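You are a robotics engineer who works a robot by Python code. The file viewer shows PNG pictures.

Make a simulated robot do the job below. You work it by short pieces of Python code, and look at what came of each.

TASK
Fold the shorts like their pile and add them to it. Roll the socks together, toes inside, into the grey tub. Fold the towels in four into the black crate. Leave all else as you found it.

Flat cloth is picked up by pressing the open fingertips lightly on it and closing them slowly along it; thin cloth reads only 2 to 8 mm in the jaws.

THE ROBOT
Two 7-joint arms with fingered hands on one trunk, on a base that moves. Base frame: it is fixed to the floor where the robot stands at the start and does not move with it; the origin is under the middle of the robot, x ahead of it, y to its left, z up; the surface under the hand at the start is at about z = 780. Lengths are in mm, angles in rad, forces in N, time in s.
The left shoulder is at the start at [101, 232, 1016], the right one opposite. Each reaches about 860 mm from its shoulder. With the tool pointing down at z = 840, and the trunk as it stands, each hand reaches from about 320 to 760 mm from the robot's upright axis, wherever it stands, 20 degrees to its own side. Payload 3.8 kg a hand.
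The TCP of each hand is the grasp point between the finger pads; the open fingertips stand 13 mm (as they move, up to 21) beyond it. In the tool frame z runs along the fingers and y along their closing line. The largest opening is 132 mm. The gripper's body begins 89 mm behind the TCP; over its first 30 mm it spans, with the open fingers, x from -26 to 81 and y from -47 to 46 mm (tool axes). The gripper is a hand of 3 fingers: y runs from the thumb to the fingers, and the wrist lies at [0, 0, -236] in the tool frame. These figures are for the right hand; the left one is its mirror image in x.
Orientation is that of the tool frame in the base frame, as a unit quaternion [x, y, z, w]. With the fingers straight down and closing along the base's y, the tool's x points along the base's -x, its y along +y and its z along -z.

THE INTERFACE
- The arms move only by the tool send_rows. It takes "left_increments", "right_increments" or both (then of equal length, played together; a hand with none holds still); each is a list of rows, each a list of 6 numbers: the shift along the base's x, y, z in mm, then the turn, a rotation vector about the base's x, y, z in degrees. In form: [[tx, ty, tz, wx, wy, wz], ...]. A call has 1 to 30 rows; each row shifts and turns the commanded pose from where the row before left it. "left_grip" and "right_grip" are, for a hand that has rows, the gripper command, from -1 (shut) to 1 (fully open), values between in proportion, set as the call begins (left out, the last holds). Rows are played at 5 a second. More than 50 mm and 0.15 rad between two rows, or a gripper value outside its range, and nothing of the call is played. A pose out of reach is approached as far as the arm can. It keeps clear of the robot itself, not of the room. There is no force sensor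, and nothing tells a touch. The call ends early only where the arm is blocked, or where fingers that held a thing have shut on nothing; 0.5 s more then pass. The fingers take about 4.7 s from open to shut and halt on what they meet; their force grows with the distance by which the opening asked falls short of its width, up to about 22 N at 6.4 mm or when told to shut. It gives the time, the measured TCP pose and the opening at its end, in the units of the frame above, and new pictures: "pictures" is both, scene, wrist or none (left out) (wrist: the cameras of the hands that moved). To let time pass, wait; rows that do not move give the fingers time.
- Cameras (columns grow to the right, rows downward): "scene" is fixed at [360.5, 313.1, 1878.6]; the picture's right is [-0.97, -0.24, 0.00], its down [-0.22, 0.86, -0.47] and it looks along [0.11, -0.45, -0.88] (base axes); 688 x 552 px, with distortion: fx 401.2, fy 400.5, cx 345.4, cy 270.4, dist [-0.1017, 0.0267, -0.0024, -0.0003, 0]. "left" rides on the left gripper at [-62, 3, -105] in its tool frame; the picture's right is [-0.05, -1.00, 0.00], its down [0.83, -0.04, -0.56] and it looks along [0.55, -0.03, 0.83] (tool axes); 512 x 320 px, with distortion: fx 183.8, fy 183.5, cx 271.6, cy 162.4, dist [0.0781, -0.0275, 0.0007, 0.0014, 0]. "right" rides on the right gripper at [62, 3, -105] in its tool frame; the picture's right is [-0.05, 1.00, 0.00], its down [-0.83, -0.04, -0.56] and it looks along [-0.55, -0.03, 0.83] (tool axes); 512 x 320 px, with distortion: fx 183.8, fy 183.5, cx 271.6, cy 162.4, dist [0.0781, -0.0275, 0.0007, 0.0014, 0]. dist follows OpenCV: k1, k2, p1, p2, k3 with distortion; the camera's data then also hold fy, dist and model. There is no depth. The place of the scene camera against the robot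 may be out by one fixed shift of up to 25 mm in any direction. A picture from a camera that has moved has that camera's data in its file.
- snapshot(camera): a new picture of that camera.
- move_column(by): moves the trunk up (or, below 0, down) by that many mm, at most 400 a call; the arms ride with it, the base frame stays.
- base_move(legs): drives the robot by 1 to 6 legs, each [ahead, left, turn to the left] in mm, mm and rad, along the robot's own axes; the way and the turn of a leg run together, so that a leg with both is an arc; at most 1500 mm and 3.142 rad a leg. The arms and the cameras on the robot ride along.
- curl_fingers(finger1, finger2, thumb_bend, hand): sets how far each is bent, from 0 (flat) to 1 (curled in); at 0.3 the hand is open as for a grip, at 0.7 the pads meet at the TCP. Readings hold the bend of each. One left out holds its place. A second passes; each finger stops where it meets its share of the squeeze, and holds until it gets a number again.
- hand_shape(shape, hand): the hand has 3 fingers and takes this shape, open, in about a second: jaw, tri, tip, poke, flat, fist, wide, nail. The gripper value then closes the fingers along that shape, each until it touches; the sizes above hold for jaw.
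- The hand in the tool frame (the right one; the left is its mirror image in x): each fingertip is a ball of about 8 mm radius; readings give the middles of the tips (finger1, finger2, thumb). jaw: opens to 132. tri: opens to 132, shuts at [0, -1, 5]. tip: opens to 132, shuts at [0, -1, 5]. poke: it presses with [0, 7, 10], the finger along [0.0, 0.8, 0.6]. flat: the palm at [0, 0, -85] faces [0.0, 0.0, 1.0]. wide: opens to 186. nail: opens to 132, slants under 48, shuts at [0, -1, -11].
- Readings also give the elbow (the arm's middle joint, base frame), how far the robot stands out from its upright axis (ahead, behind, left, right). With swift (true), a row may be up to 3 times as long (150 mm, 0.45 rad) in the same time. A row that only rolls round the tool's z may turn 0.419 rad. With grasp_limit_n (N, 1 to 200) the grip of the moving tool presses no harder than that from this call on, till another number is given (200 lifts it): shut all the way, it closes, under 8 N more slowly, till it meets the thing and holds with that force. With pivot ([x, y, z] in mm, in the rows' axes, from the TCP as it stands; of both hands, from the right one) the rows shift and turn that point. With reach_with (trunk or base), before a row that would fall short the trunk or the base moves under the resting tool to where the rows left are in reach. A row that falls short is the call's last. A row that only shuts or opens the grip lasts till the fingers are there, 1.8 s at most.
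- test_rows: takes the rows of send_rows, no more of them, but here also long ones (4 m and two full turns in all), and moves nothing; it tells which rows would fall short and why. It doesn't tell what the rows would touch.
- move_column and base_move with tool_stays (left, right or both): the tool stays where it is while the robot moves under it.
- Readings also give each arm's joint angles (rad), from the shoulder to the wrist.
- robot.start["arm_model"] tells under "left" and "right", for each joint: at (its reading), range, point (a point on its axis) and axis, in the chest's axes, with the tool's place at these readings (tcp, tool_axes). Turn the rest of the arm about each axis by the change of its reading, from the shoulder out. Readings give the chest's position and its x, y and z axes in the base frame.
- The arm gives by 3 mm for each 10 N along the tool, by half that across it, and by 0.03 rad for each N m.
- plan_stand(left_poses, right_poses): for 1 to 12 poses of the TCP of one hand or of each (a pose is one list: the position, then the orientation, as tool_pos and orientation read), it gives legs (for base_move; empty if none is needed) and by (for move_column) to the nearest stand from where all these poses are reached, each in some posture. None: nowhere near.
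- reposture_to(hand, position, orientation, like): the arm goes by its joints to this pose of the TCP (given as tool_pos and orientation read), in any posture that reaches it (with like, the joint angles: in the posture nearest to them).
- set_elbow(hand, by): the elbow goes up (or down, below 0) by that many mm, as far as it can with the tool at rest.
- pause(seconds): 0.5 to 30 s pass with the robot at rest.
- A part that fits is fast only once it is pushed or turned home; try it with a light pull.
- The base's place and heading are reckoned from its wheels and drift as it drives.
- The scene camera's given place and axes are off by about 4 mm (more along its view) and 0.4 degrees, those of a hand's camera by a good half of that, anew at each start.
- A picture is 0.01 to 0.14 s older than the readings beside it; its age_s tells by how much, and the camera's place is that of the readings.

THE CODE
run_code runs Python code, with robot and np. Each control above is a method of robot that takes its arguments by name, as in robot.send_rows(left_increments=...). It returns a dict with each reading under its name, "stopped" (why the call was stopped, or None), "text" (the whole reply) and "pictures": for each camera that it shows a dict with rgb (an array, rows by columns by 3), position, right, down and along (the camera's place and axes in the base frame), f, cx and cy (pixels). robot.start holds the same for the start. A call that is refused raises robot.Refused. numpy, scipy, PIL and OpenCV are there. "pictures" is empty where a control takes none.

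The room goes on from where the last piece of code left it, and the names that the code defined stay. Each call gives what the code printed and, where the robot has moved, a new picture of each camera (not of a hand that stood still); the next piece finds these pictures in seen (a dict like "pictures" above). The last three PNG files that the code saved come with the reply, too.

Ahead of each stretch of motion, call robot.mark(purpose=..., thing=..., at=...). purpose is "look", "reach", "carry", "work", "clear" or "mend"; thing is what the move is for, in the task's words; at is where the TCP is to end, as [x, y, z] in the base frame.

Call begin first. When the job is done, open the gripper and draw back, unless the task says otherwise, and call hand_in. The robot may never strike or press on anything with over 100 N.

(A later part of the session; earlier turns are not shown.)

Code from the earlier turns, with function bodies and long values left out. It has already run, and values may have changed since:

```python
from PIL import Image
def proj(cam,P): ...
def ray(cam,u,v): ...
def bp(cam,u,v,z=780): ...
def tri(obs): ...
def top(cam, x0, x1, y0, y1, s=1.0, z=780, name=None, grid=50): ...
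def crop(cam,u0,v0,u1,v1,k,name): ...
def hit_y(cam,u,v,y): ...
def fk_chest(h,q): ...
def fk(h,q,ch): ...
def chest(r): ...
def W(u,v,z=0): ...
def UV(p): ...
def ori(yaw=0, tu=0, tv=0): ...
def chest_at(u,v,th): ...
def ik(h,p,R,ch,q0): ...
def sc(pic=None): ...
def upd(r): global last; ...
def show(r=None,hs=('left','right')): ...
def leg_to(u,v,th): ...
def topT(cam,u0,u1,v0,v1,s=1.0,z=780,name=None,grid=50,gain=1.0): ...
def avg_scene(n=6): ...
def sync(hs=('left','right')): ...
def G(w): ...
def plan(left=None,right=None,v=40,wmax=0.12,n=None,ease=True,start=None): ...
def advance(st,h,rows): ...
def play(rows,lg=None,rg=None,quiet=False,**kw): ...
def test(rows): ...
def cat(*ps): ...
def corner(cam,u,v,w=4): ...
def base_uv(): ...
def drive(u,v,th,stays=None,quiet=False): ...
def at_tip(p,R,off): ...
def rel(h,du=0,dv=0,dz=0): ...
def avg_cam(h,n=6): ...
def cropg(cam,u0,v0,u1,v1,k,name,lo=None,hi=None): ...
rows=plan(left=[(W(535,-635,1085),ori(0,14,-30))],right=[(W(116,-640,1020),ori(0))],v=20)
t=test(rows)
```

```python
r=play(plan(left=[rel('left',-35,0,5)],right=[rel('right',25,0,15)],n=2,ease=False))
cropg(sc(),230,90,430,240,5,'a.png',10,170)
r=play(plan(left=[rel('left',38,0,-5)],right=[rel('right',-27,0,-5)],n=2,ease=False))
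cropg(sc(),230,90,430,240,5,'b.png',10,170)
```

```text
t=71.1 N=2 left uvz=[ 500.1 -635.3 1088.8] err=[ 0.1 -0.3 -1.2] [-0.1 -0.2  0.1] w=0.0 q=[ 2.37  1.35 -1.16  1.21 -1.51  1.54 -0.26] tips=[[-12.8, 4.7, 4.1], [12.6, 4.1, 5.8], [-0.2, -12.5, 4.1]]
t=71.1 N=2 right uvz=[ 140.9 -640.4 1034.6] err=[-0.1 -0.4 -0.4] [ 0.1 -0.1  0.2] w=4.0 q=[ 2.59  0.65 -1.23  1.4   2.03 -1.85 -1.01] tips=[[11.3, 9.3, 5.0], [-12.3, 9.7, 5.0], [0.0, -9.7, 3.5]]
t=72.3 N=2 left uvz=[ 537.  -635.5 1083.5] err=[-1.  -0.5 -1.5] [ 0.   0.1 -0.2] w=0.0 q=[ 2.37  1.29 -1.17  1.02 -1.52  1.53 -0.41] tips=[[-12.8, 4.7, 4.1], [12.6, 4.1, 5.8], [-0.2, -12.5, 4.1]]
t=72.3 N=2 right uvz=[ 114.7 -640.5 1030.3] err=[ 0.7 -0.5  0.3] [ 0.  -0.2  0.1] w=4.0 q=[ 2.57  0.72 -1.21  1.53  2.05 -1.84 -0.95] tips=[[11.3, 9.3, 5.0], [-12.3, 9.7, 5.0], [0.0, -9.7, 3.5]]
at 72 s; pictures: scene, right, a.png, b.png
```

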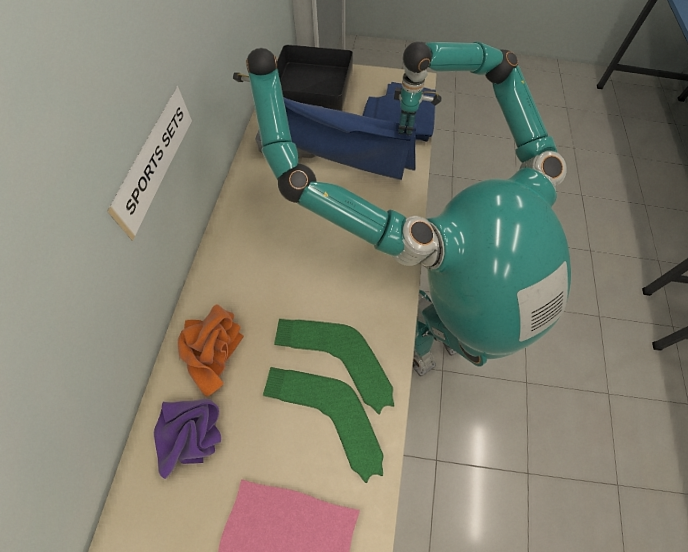

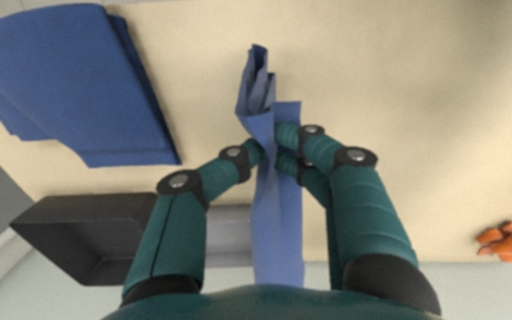

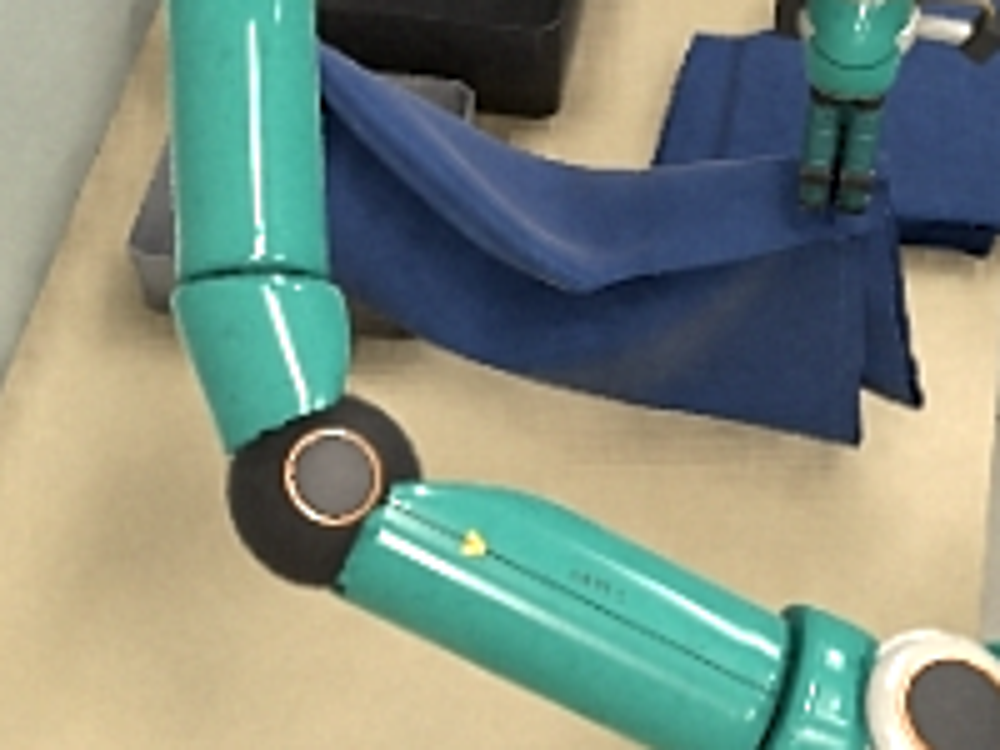

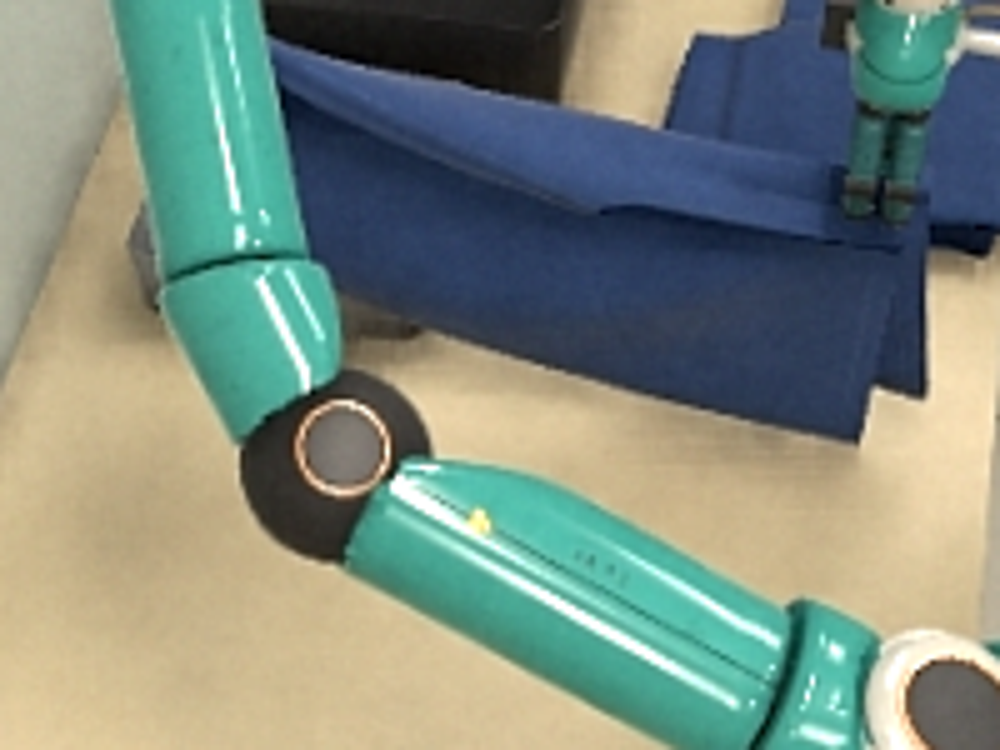

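```python
robot.mark(purpose='mend',thing='shorts',at=W(540,-372,818).tolist())
rows=plan(left=[(W(538,-575,1020),ori(0,12,-32)),(W(539,-400,860),ori(0,4,-40)),(W(540,-372,818),ori(0,0,-42))],
          right=[(W(116,-595,975),ori(0)),(W(120,-455,845),ori(0)),(W(121,-436,805),ori(0))],v=30)
t=test(rows);print(t['text'][:400])
if 'every row is in reach' in t: r=play(rows)
cropg(sc(),230,130,430,280,6,'a.png',10,170)
```

```text
every row is in reach
left fingertips at the last pose, as now bent (base frame): [[841.0, -325.0, 810.0], [817.0, -328.0, 810.0], [830.0, -339.0, 822.0]]
right fingertips at the last pose, as now bent (base frame): [[404.0, -417.0, 800.0], [427.0, -415.0, 800.0], [417.0, -435.0, 801.0]]
t=76.0 N=15 left uvz=[ 539.9 -371.9  816.5] err=[-0.1  0.1 -1.5] [ 0.  -0.2 -0.2] w=0.0 q=[ 1.79  2.08 -1.67  1.56 -0.44  0.84 -1.33] tips=[[-12.5, 4.1, 5.0], [12.6, 4.1, 5.8], [-0.2, -12.5, 4.1]]
t=76.0 N=15 right uvz=[ 120.8 -436.2  805.6] err=[-0.2 -0.2  0.6] [-0.2  0.2 -0.1] w=4.0 q=[ 2.43  0.23 -1.43  1.78  1.79 -1.39 -0.38] tips=[[11.3, 9.3, 5.0], [-12.3, 9.7, 5.0], [0.0, -9.7, 3.5]]
at 76 s; pictures: scene, right, left, a.png
```

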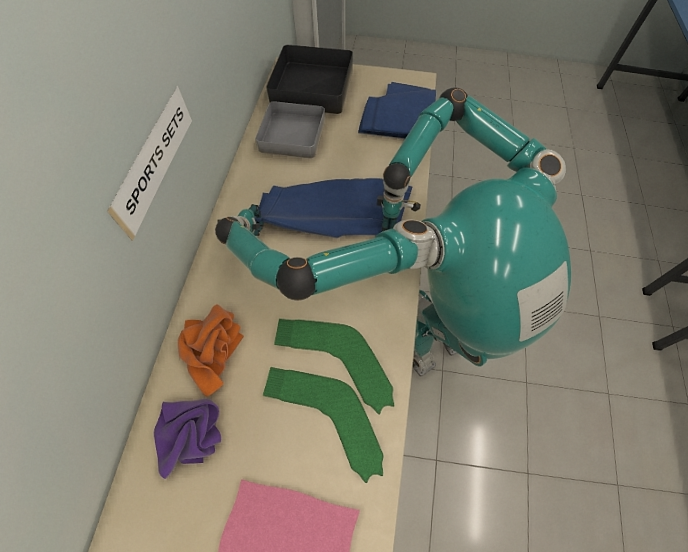

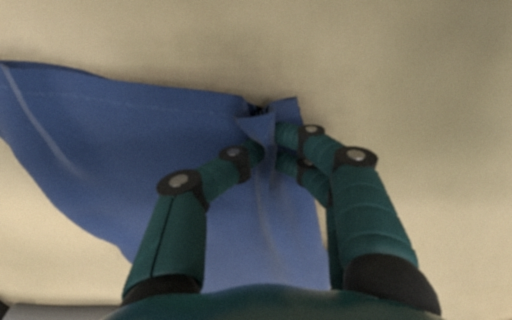

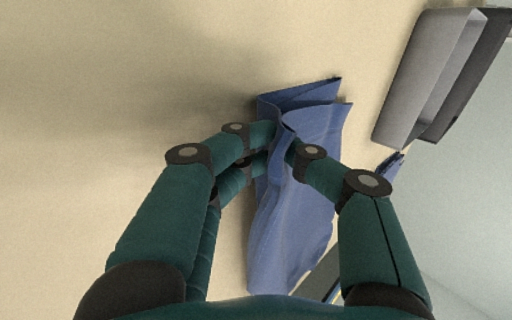

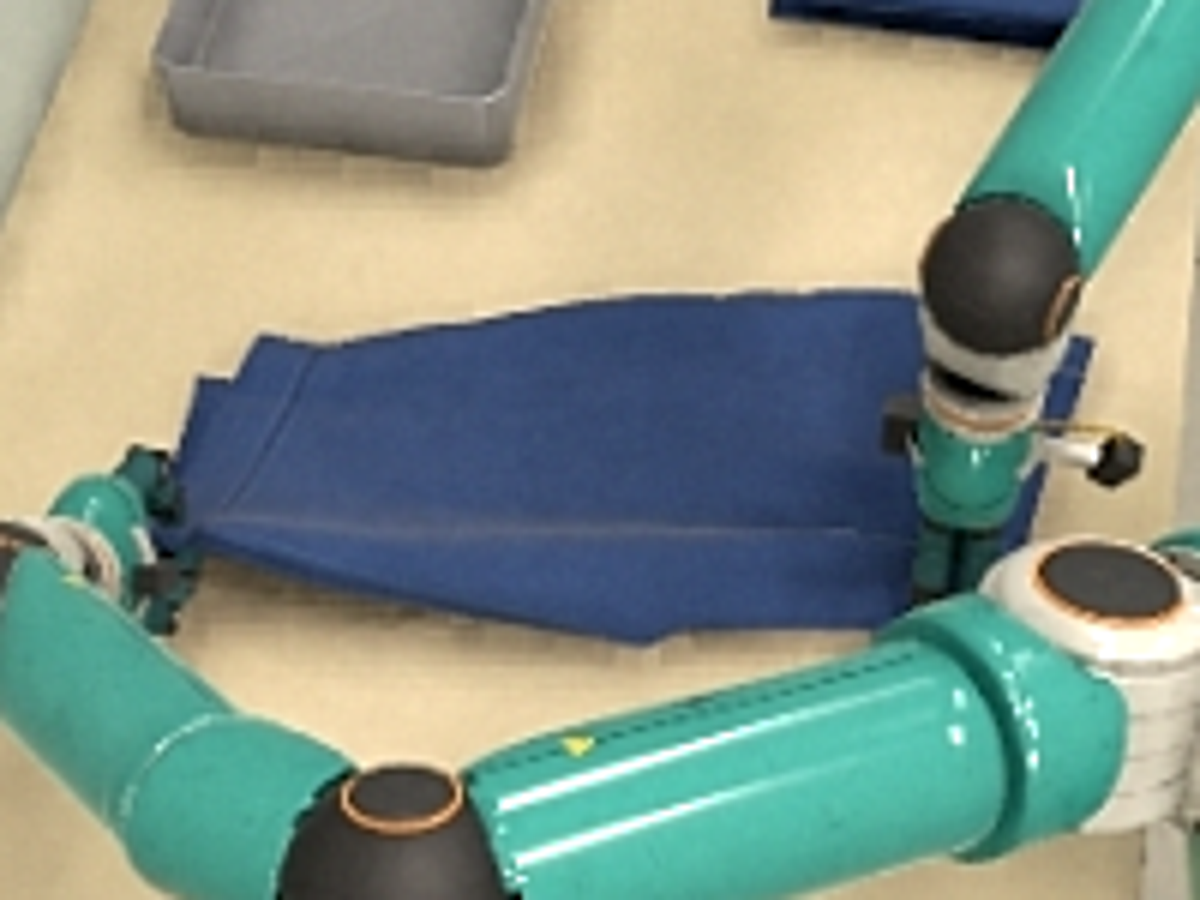

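```python
robot.mark(purpose='clear',thing='shorts',at=W(530,-420,880).tolist())
r=play(plan(left=[rel('left',0,6,6)],right=[rel('right',0,0,4)],n=2,ease=False),lg=24,rg=44)
r=play(plan(left=[(W(538,-350,850),ori(0,0,-30)),(W(530,-440,880),ori(0))],right=[rel('right',0,0,35),(W(105,-520,875),ori(0))],v=30),lg=44)
S11={h:robot.snapshot(camera=h)['pictures'][h] for h in ('left','right')};S11['scene']=sc()
a=topT(S11['left'],0,650,-750,-280,1.4,z=785,gain=1.3);b=topT(S11['right'],0,650,-750,-280,1.4,z=785,gain=1.3);c=topT(S11['scene'],0,650,-750,-280,1.4,z=785,gain=1.8)
Image.fromarray(np.hstack([a,b,c])).save('d.png')
```

```text
t=76.9 N=2 left uvz=[ 540.5 -365.4  823.1] err=[ 0.5  0.6 -0.9] [ 0.1 -0.2 -0.1] w=26.0 q=[ 1.79  2.09 -1.66  1.55 -0.45  0.86 -1.32] tips=[[-12.1, 20.7, 4.0], [11.6, 21.0, 5.1], [-0.1, -21.5, 3.7]]
t=76.9 N=2 right uvz=[ 120.5 -436.1  809.1] err=[-0.5 -0.1  0.1] [-0.2  0.2  0. ] w=45.5 q=[ 2.43  0.23 -1.43  1.78  1.79 -1.4  -0.39] tips=[[12.1, 29.8, 5.7], [-11.5, 30.2, 4.4], [0.5, -32.1, 4.2]]
t=79.0 N=8 left uvz=[ 530.2 -440.1  879.5] err=[ 0.2 -0.1 -0.5] [0.1 0.2 0. ] w=44.2 q=[ 1.92  1.6  -1.16  1.35 -1.42  1.73 -0.48] tips=[[-11.9, 30.5, 4.6], [12.6, 29.7, 4.7], [-0.3, -30.9, 3.7]]
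t=79.0 N=8 right uvz=[ 104.2 -520.2  875.1] err=[-0.8 -0.2  0.1] [-0.1 -0.   0. ] w=44.4 q=[ 2.44  0.51 -1.33  1.88  1.89 -1.52 -0.53] tips=[[12.0, 30.1, 5.2], [-11.9, 30.3, 4.6], [-0.1, -31.2, 3.7]]
at 79 s; pictures: scene, right, left, d.png
```

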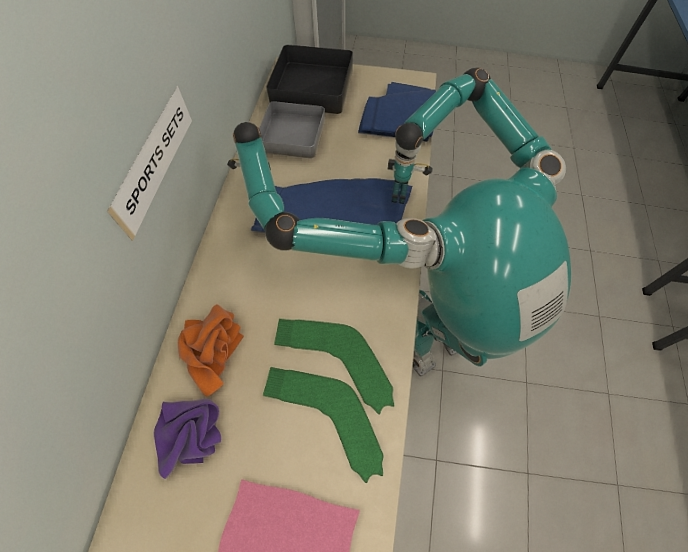

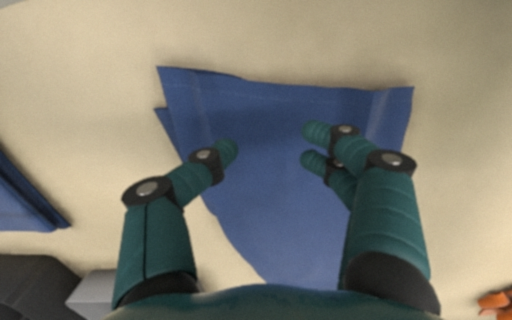

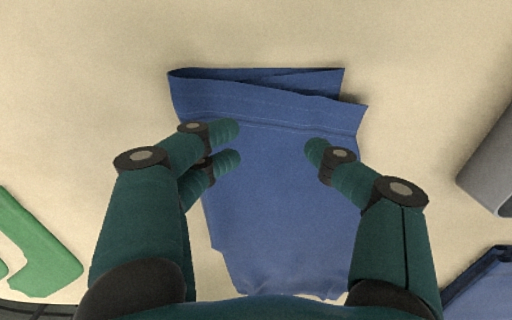

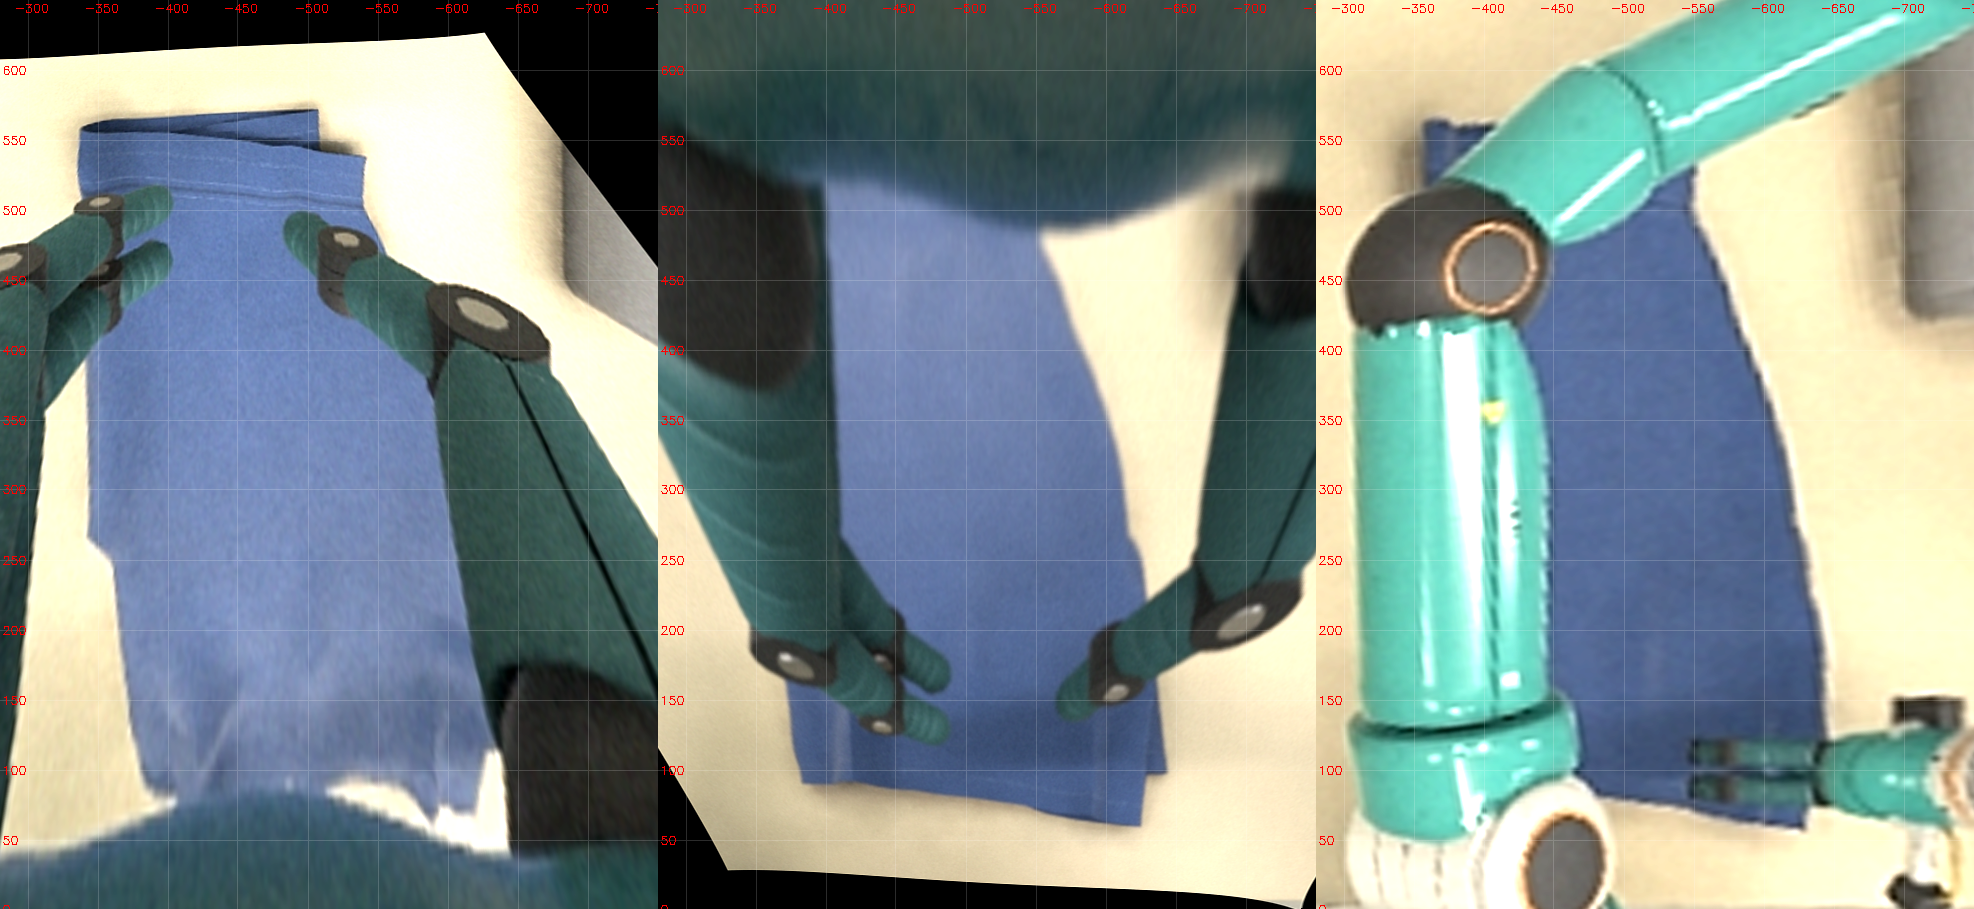

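```python
robot.mark(purpose='mend',thing='shorts',at=W(519,-526,795).tolist())
rows=plan(left=[(W(520,-522,828),ori(0,0,4)),(W(519,-526,795.5),ori(0,0,4))],right=[(W(80,-604,828),ori(0)),(W(78,-610,796),ori(0))],v=24)
r=play(rows,lg=36,rg=36)
cropg(robot.snapshot(camera='left')['pictures']['left'],170,70,400,260,5,'a.png',20,200)
```

```text
t=81.1 N=8 left uvz=[ 519.1 -525.4  794.7] err=[ 0.1  0.6 -0.8] [-0.1  0.1  0. ] w=37.0 q=[ 1.9   1.32 -1.26  1.2  -1.5   1.62 -0.39] tips=[[-12.7, 26.0, 5.0], [11.7, 25.5, 5.5], [0.1, -27.0, 4.1]]
t=81.1 N=8 right uvz=[  78.1 -610.3  797.6] err=[ 0.1 -0.3  1.6] [-0.2 -0.2 -0.1] w=36.3 q=[ 2.26  0.73 -1.45  2.03  1.71 -1.43 -0.66] tips=[[12.2, 25.1, 5.2], [-11.5, 25.3, 4.9], [0.2, -27.3, 3.8]]
at 81 s; pictures: scene, right, left, a.png
```

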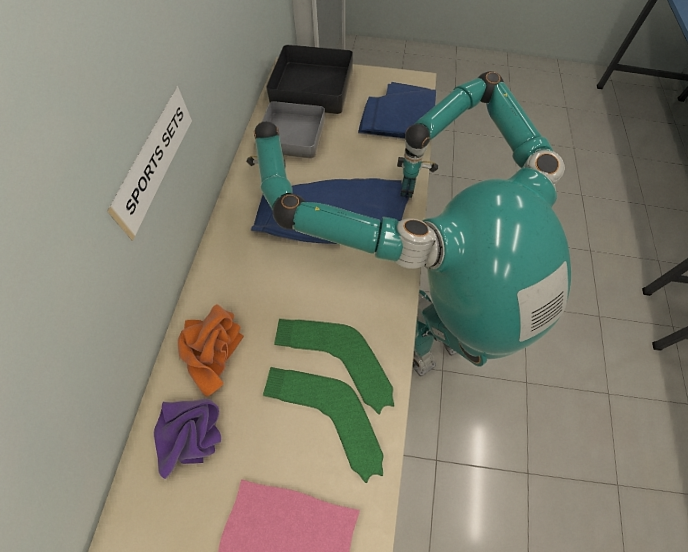

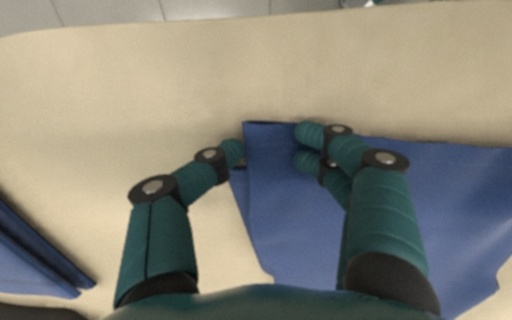

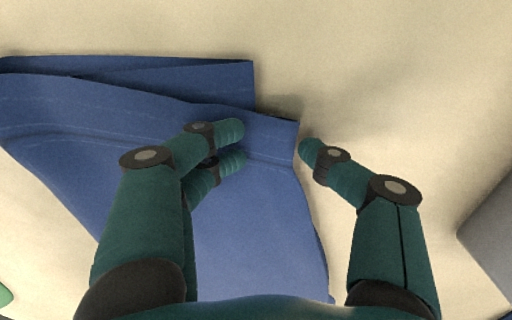

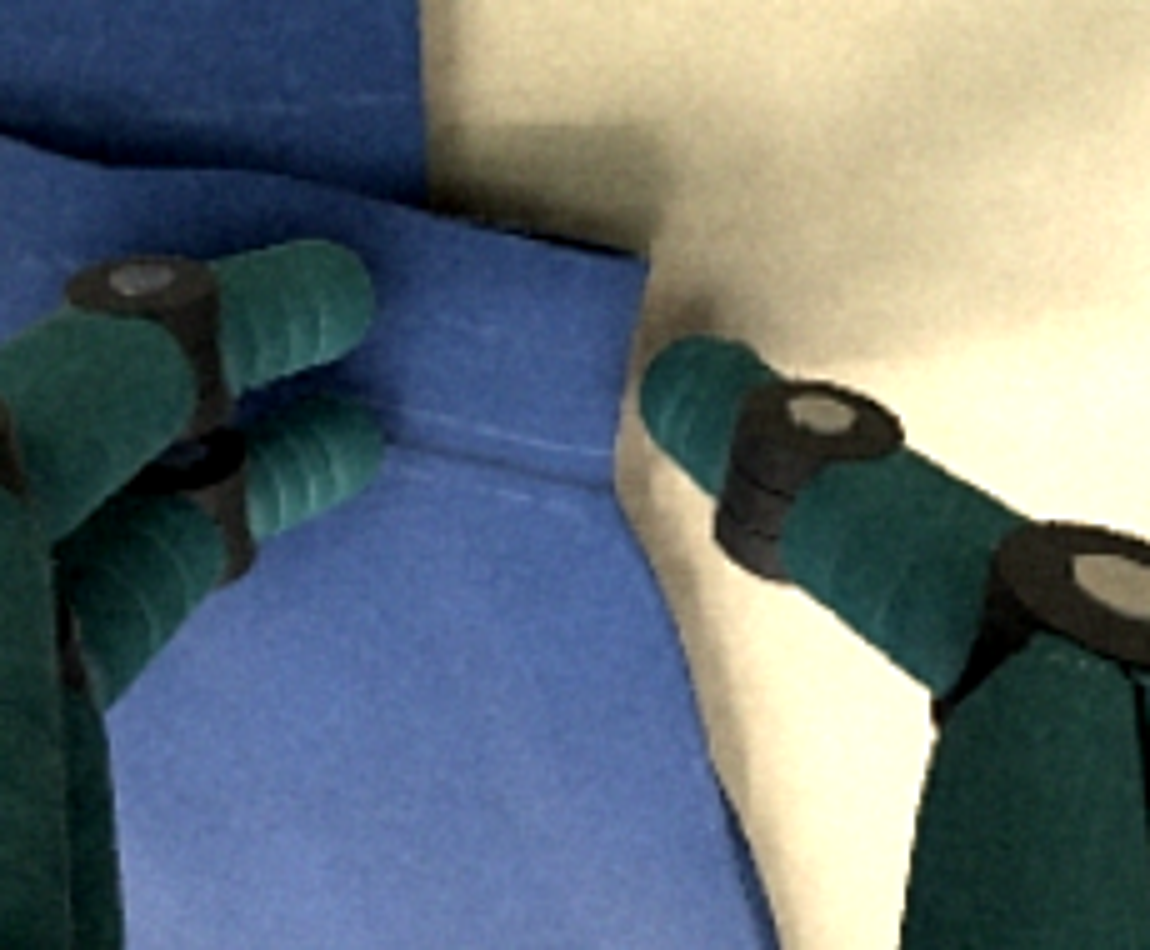

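```python
rows=plan(left=[rel('left',0,0,-.3)],right=[rel('right',0,-3,0)],n=8,ease=False)
r=play(rows,lg=0,rg=0)
cropg(robot.snapshot(camera='left')['pictures']['left'],170,70,400,260,5,'a.png',20,200)
```

```text
t=85.0 N=8 left uvz=[ 519.  -525.7  795.2] err=[-0.   0.3  0. ] [-0.2  0.1  0. ] w=0.0 q=[ 1.9   1.32 -1.26  1.2  -1.5   1.63 -0.39] tips=[[-11.6, 5.7, 6.3], [12.6, 5.1, 7.1], [0.7, -7.6, 4.1]]
t=85.0 N=8 right uvz=[  77.7 -612.9  797.6] err=[-0.3  0.1  1.6] [-0.2 -0.2 -0.1] w=0.0 q=[ 2.26  0.74 -1.45  2.03  1.71 -1.43 -0.66] tips=[[12.3, 3.9, 4.4], [-12.3, 5.9, 5.2], [0.3, -5.7, 3.7]]
at 85 s; pictures: scene, right, left, a.png
```

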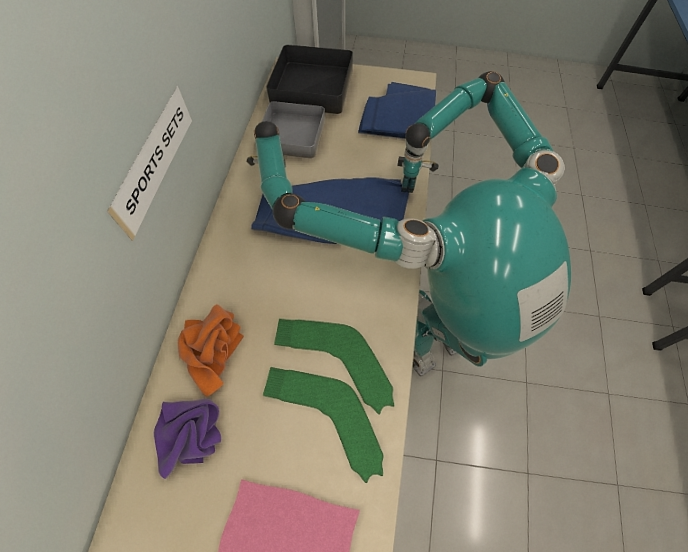

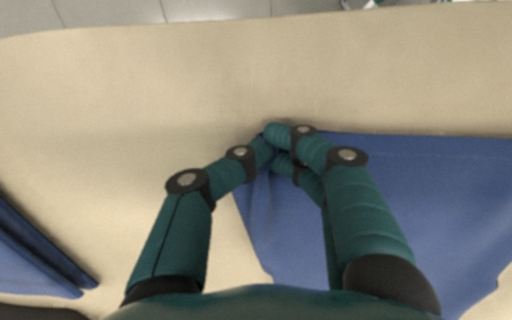

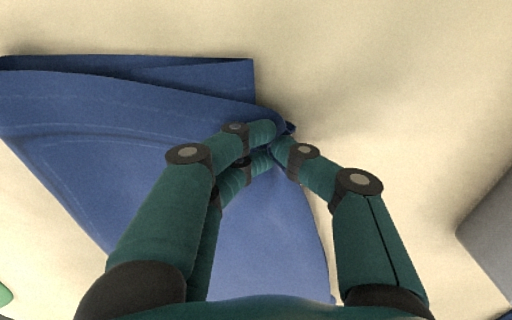

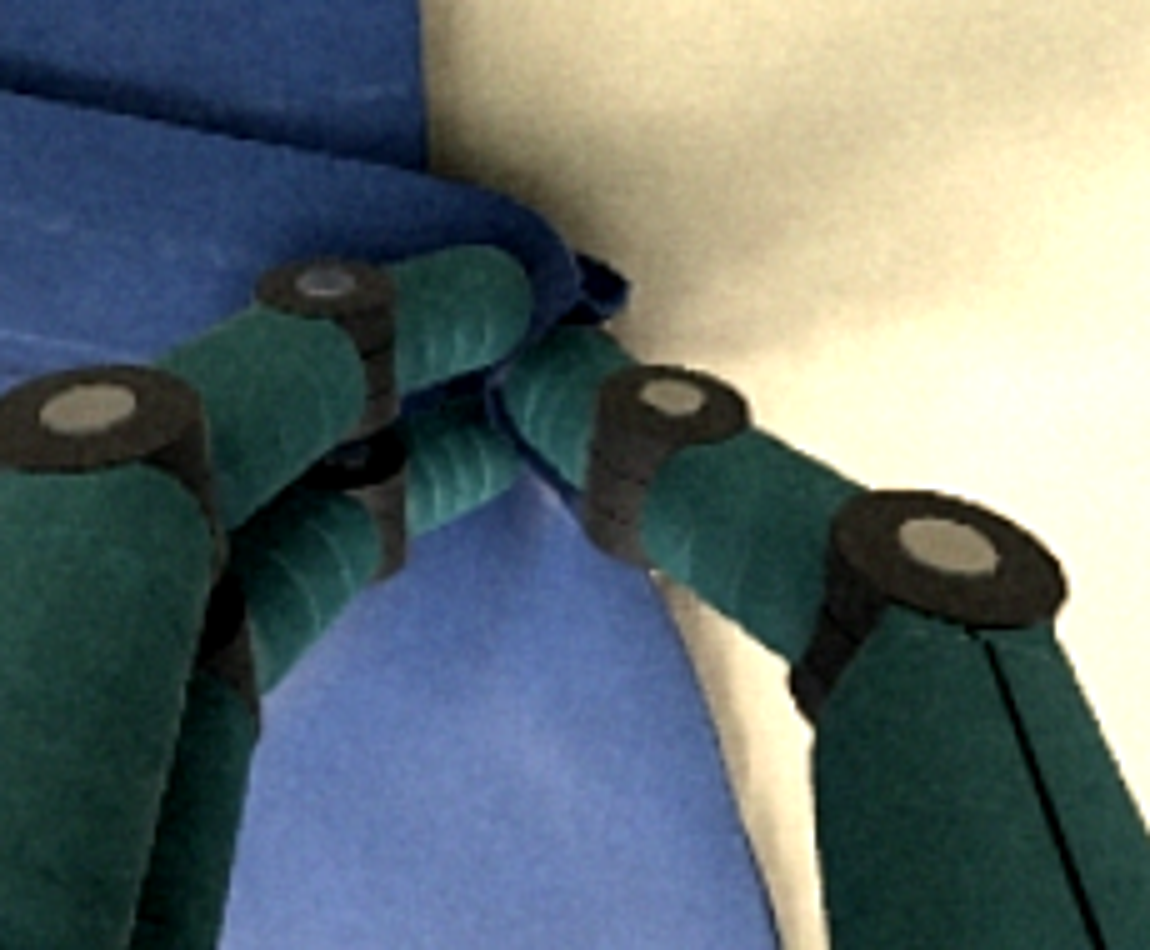

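```python
robot.mark(purpose='mend',thing='shorts',at=W(545,-440,880).tolist())
rows=plan(left=[(W(522,-512,825),ori(0,0,4)),(W(540,-450,875),ori(0,0,10))],right=[(W(82,-600,830),ori(0)),(W(100,-535,885),ori(0,0,10))],v=22)
r=play(rows)
cropg(sc(),230,130,430,280,6,'a.png',10,170)
```

```text
t=87.1 N=8 left uvz=[ 539.5 -450.   874.4] err=[-0.5 -0.  -0.6] [-0.   0.1 -0.1] w=0.0 q=[ 2.    1.44 -1.25  1.19 -1.52  1.86 -0.5 ] tips=[[-11.6, 5.7, 6.3], [12.6, 5.1, 7.1], [0.7, -7.6, 4.1]]
t=87.1 N=8 right uvz=[ 100.  -535.8  885.5] err=[ 0.  -0.8  0.5] [-0.1 -0.2  0. ] w=0.0 q=[ 2.35  0.64 -1.27  1.9   1.96 -1.45 -0.64] tips=[[12.3, 3.9, 4.4], [-12.3, 5.9, 5.2], [0.3, -5.7, 3.7]]
at 87 s; pictures: scene, right, left, a.png
```

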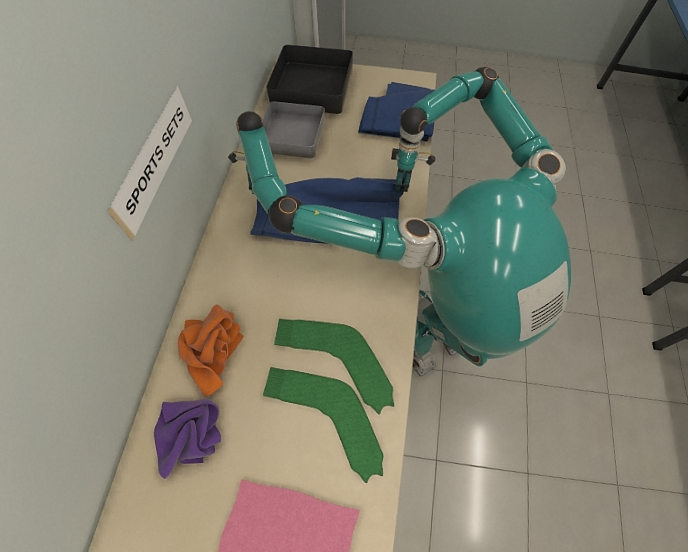

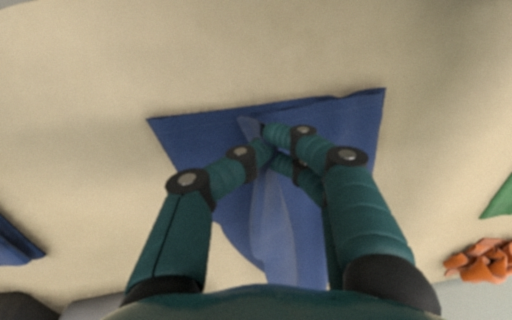

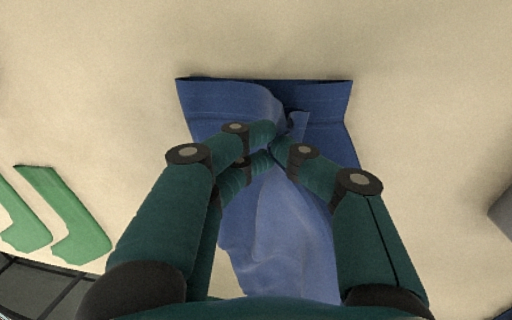

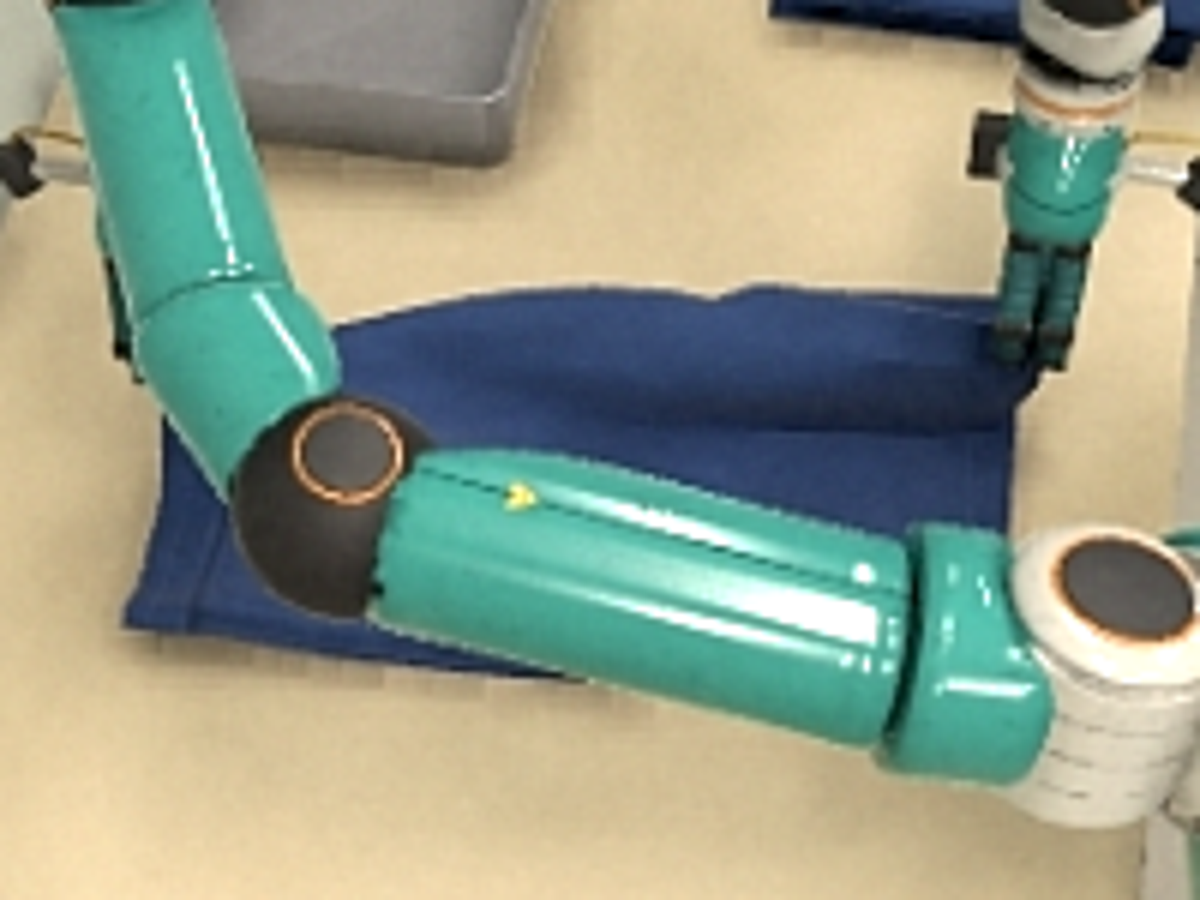

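```python
rows=plan(left=[(W(552,-345,958),ori(0,0,0))],right=[(W(114,-445,982),ori(0,0,5))],v=28)
t=test(rows);print(t['text'][:30])
if 'every row is in reach' in t: r=play(rows)
S12={h:robot.snapshot(camera=h)['pictures'][h] for h in ('left','right')};S12['scene']=sc()
a=topT(S12['left'],0,650,-750,-280,1.4,z=785,gain=1.3);b=topT(S12['right'],0,650,-750,-280,1.4,z=785,gain=1.3)
Image.fromarray(np.hstack([a,b])).save('d.png');cropg(S12['scene'],230,130,430,280,6,'a.png',10,170)
```

```text
every row is in reach
left fin
t=89.2 N=7 left uvz=[ 551.7 -344.9  957.1] err=[-0.3  0.1 -0.9] [-0.1  0.1  0. ] w=0.0 q=[ 2.04  1.76 -1.14  1.26 -1.42  1.9  -0.69] tips=[[-11.6, 5.7, 6.3], [11.6, 4.8, 7.1], [0.7, -7.6, 4.1]]
t=89.2 N=7 right uvz=[ 113.4 -445.1  981.9] err=[-0.6 -0.1 -0.1] [0.  0.2 0.2] w=0.0 q=[ 2.63  0.39 -1.18  1.65  2.11 -1.6  -0.53] tips=[[12.3, 3.9, 4.4], [-12.3, 5.9, 5.2], [0.3, -5.7, 3.7]]
at 89 s; pictures: scene, right, left, d.png, a.png
```

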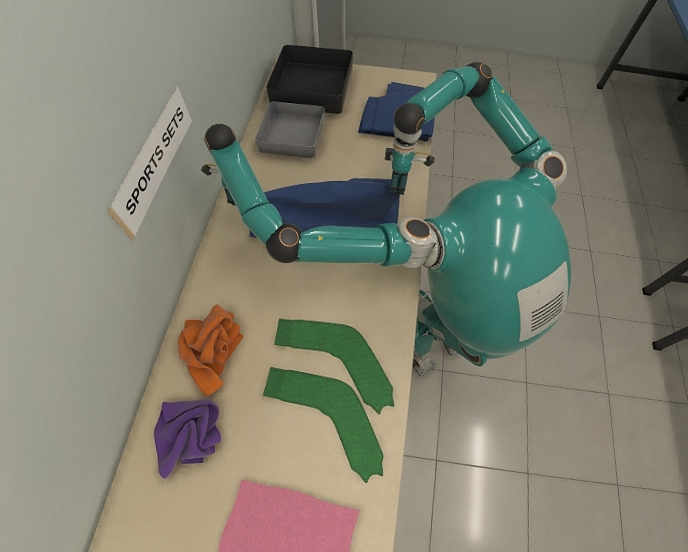

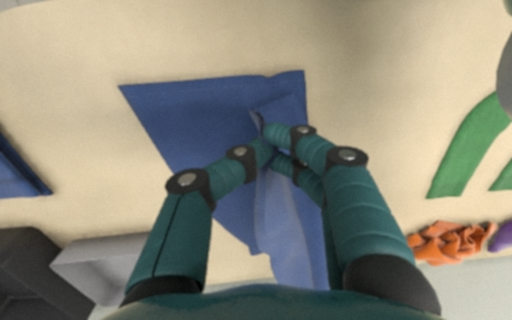

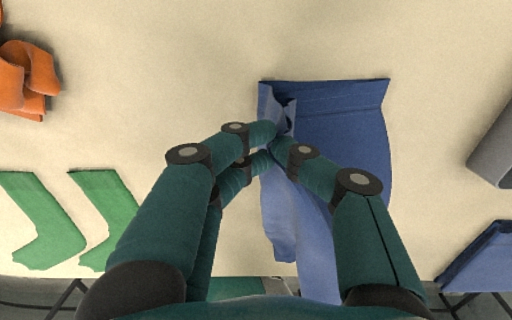

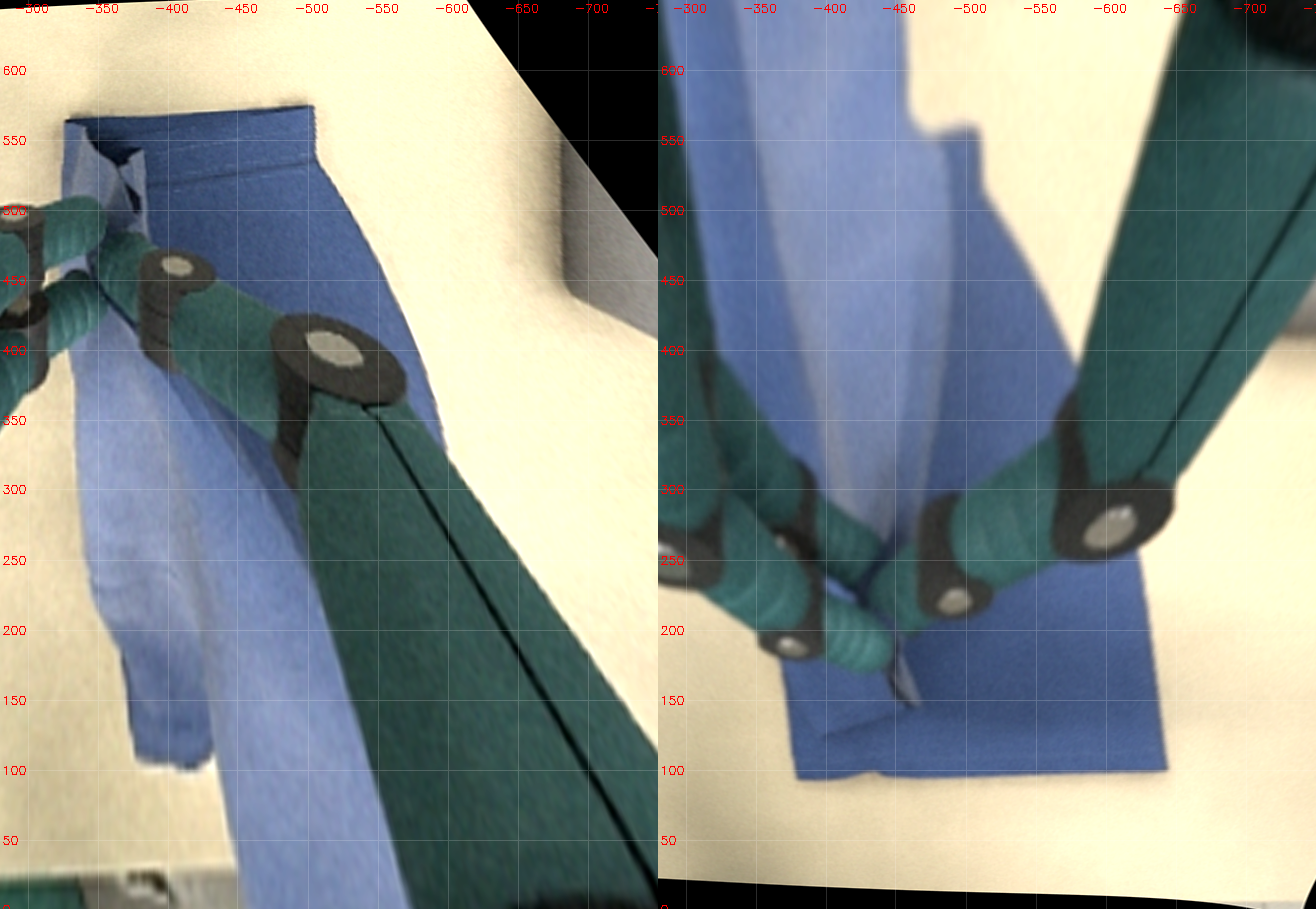

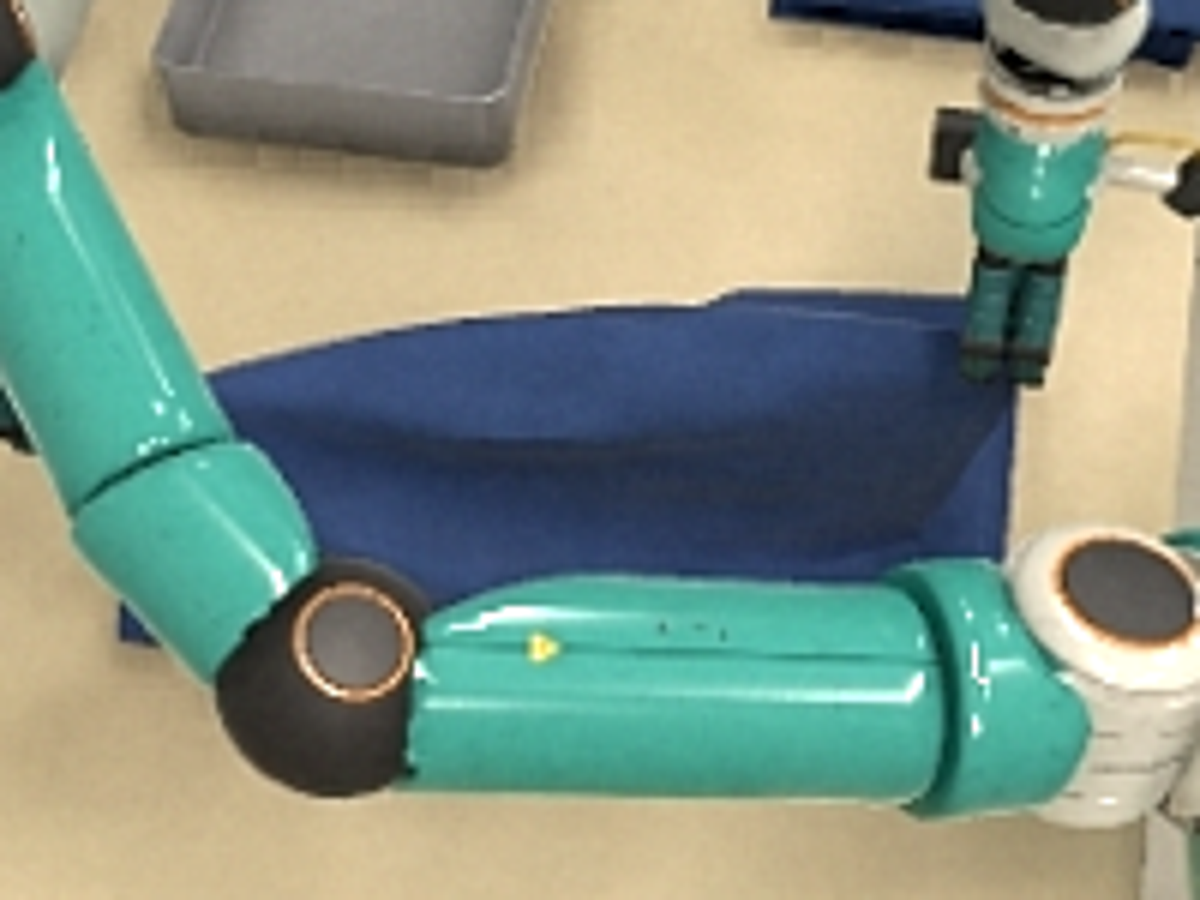

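```python
rows=plan(left=[(W(555,-338,960),ori(0,0,0))],right=[(W(109,-390,1062),ori(0,0,8))],v=28)
t=test(rows);print(t['text'][:30])
if 'every row is in reach' in t: r=play(rows)
S12={h:robot.snapshot(camera=h)['pictures'][h] for h in ('left','right')};S12['scene']=sc()
a=topT(S12['left'],0,650,-750,-280,1.4,z=785,gain=1.3);b=topT(S12['right'],0,650,-750,-280,1.4,z=785,gain=1.3)
Image.fromarray(np.hstack([a,b])).save('d.png');cropg(S12['scene'],230,130,430,280,6,'a.png',10,170)
```

```text
every row is in reach
left fin
t=91.1 N=5 left uvz=[ 554.9 -338.4  959.2] err=[-0.1 -0.4 -0.8] [-0.   0.2  0. ] w=0.0 q=[ 2.04  1.77 -1.14  1.24 -1.42  1.91 -0.71] tips=[[-11.6, 5.7, 6.3], [11.6, 4.8, 7.1], [0.7, -7.6, 4.1]]
t=91.1 N=5 right uvz=[ 108.5 -390.5 1062.5] err=[-0.5 -0.5  0.5] [ 0.  -0.1  0. ] w=0.0 q=[ 2.78  0.3  -1.07  1.43  2.23 -1.69 -0.52] tips=[[12.3, 3.9, 4.4], [-12.3, 5.9, 5.2], [0.3, -5.7, 3.7]]
at 91 s; pictures: scene, right, left, d.png, a.png
```

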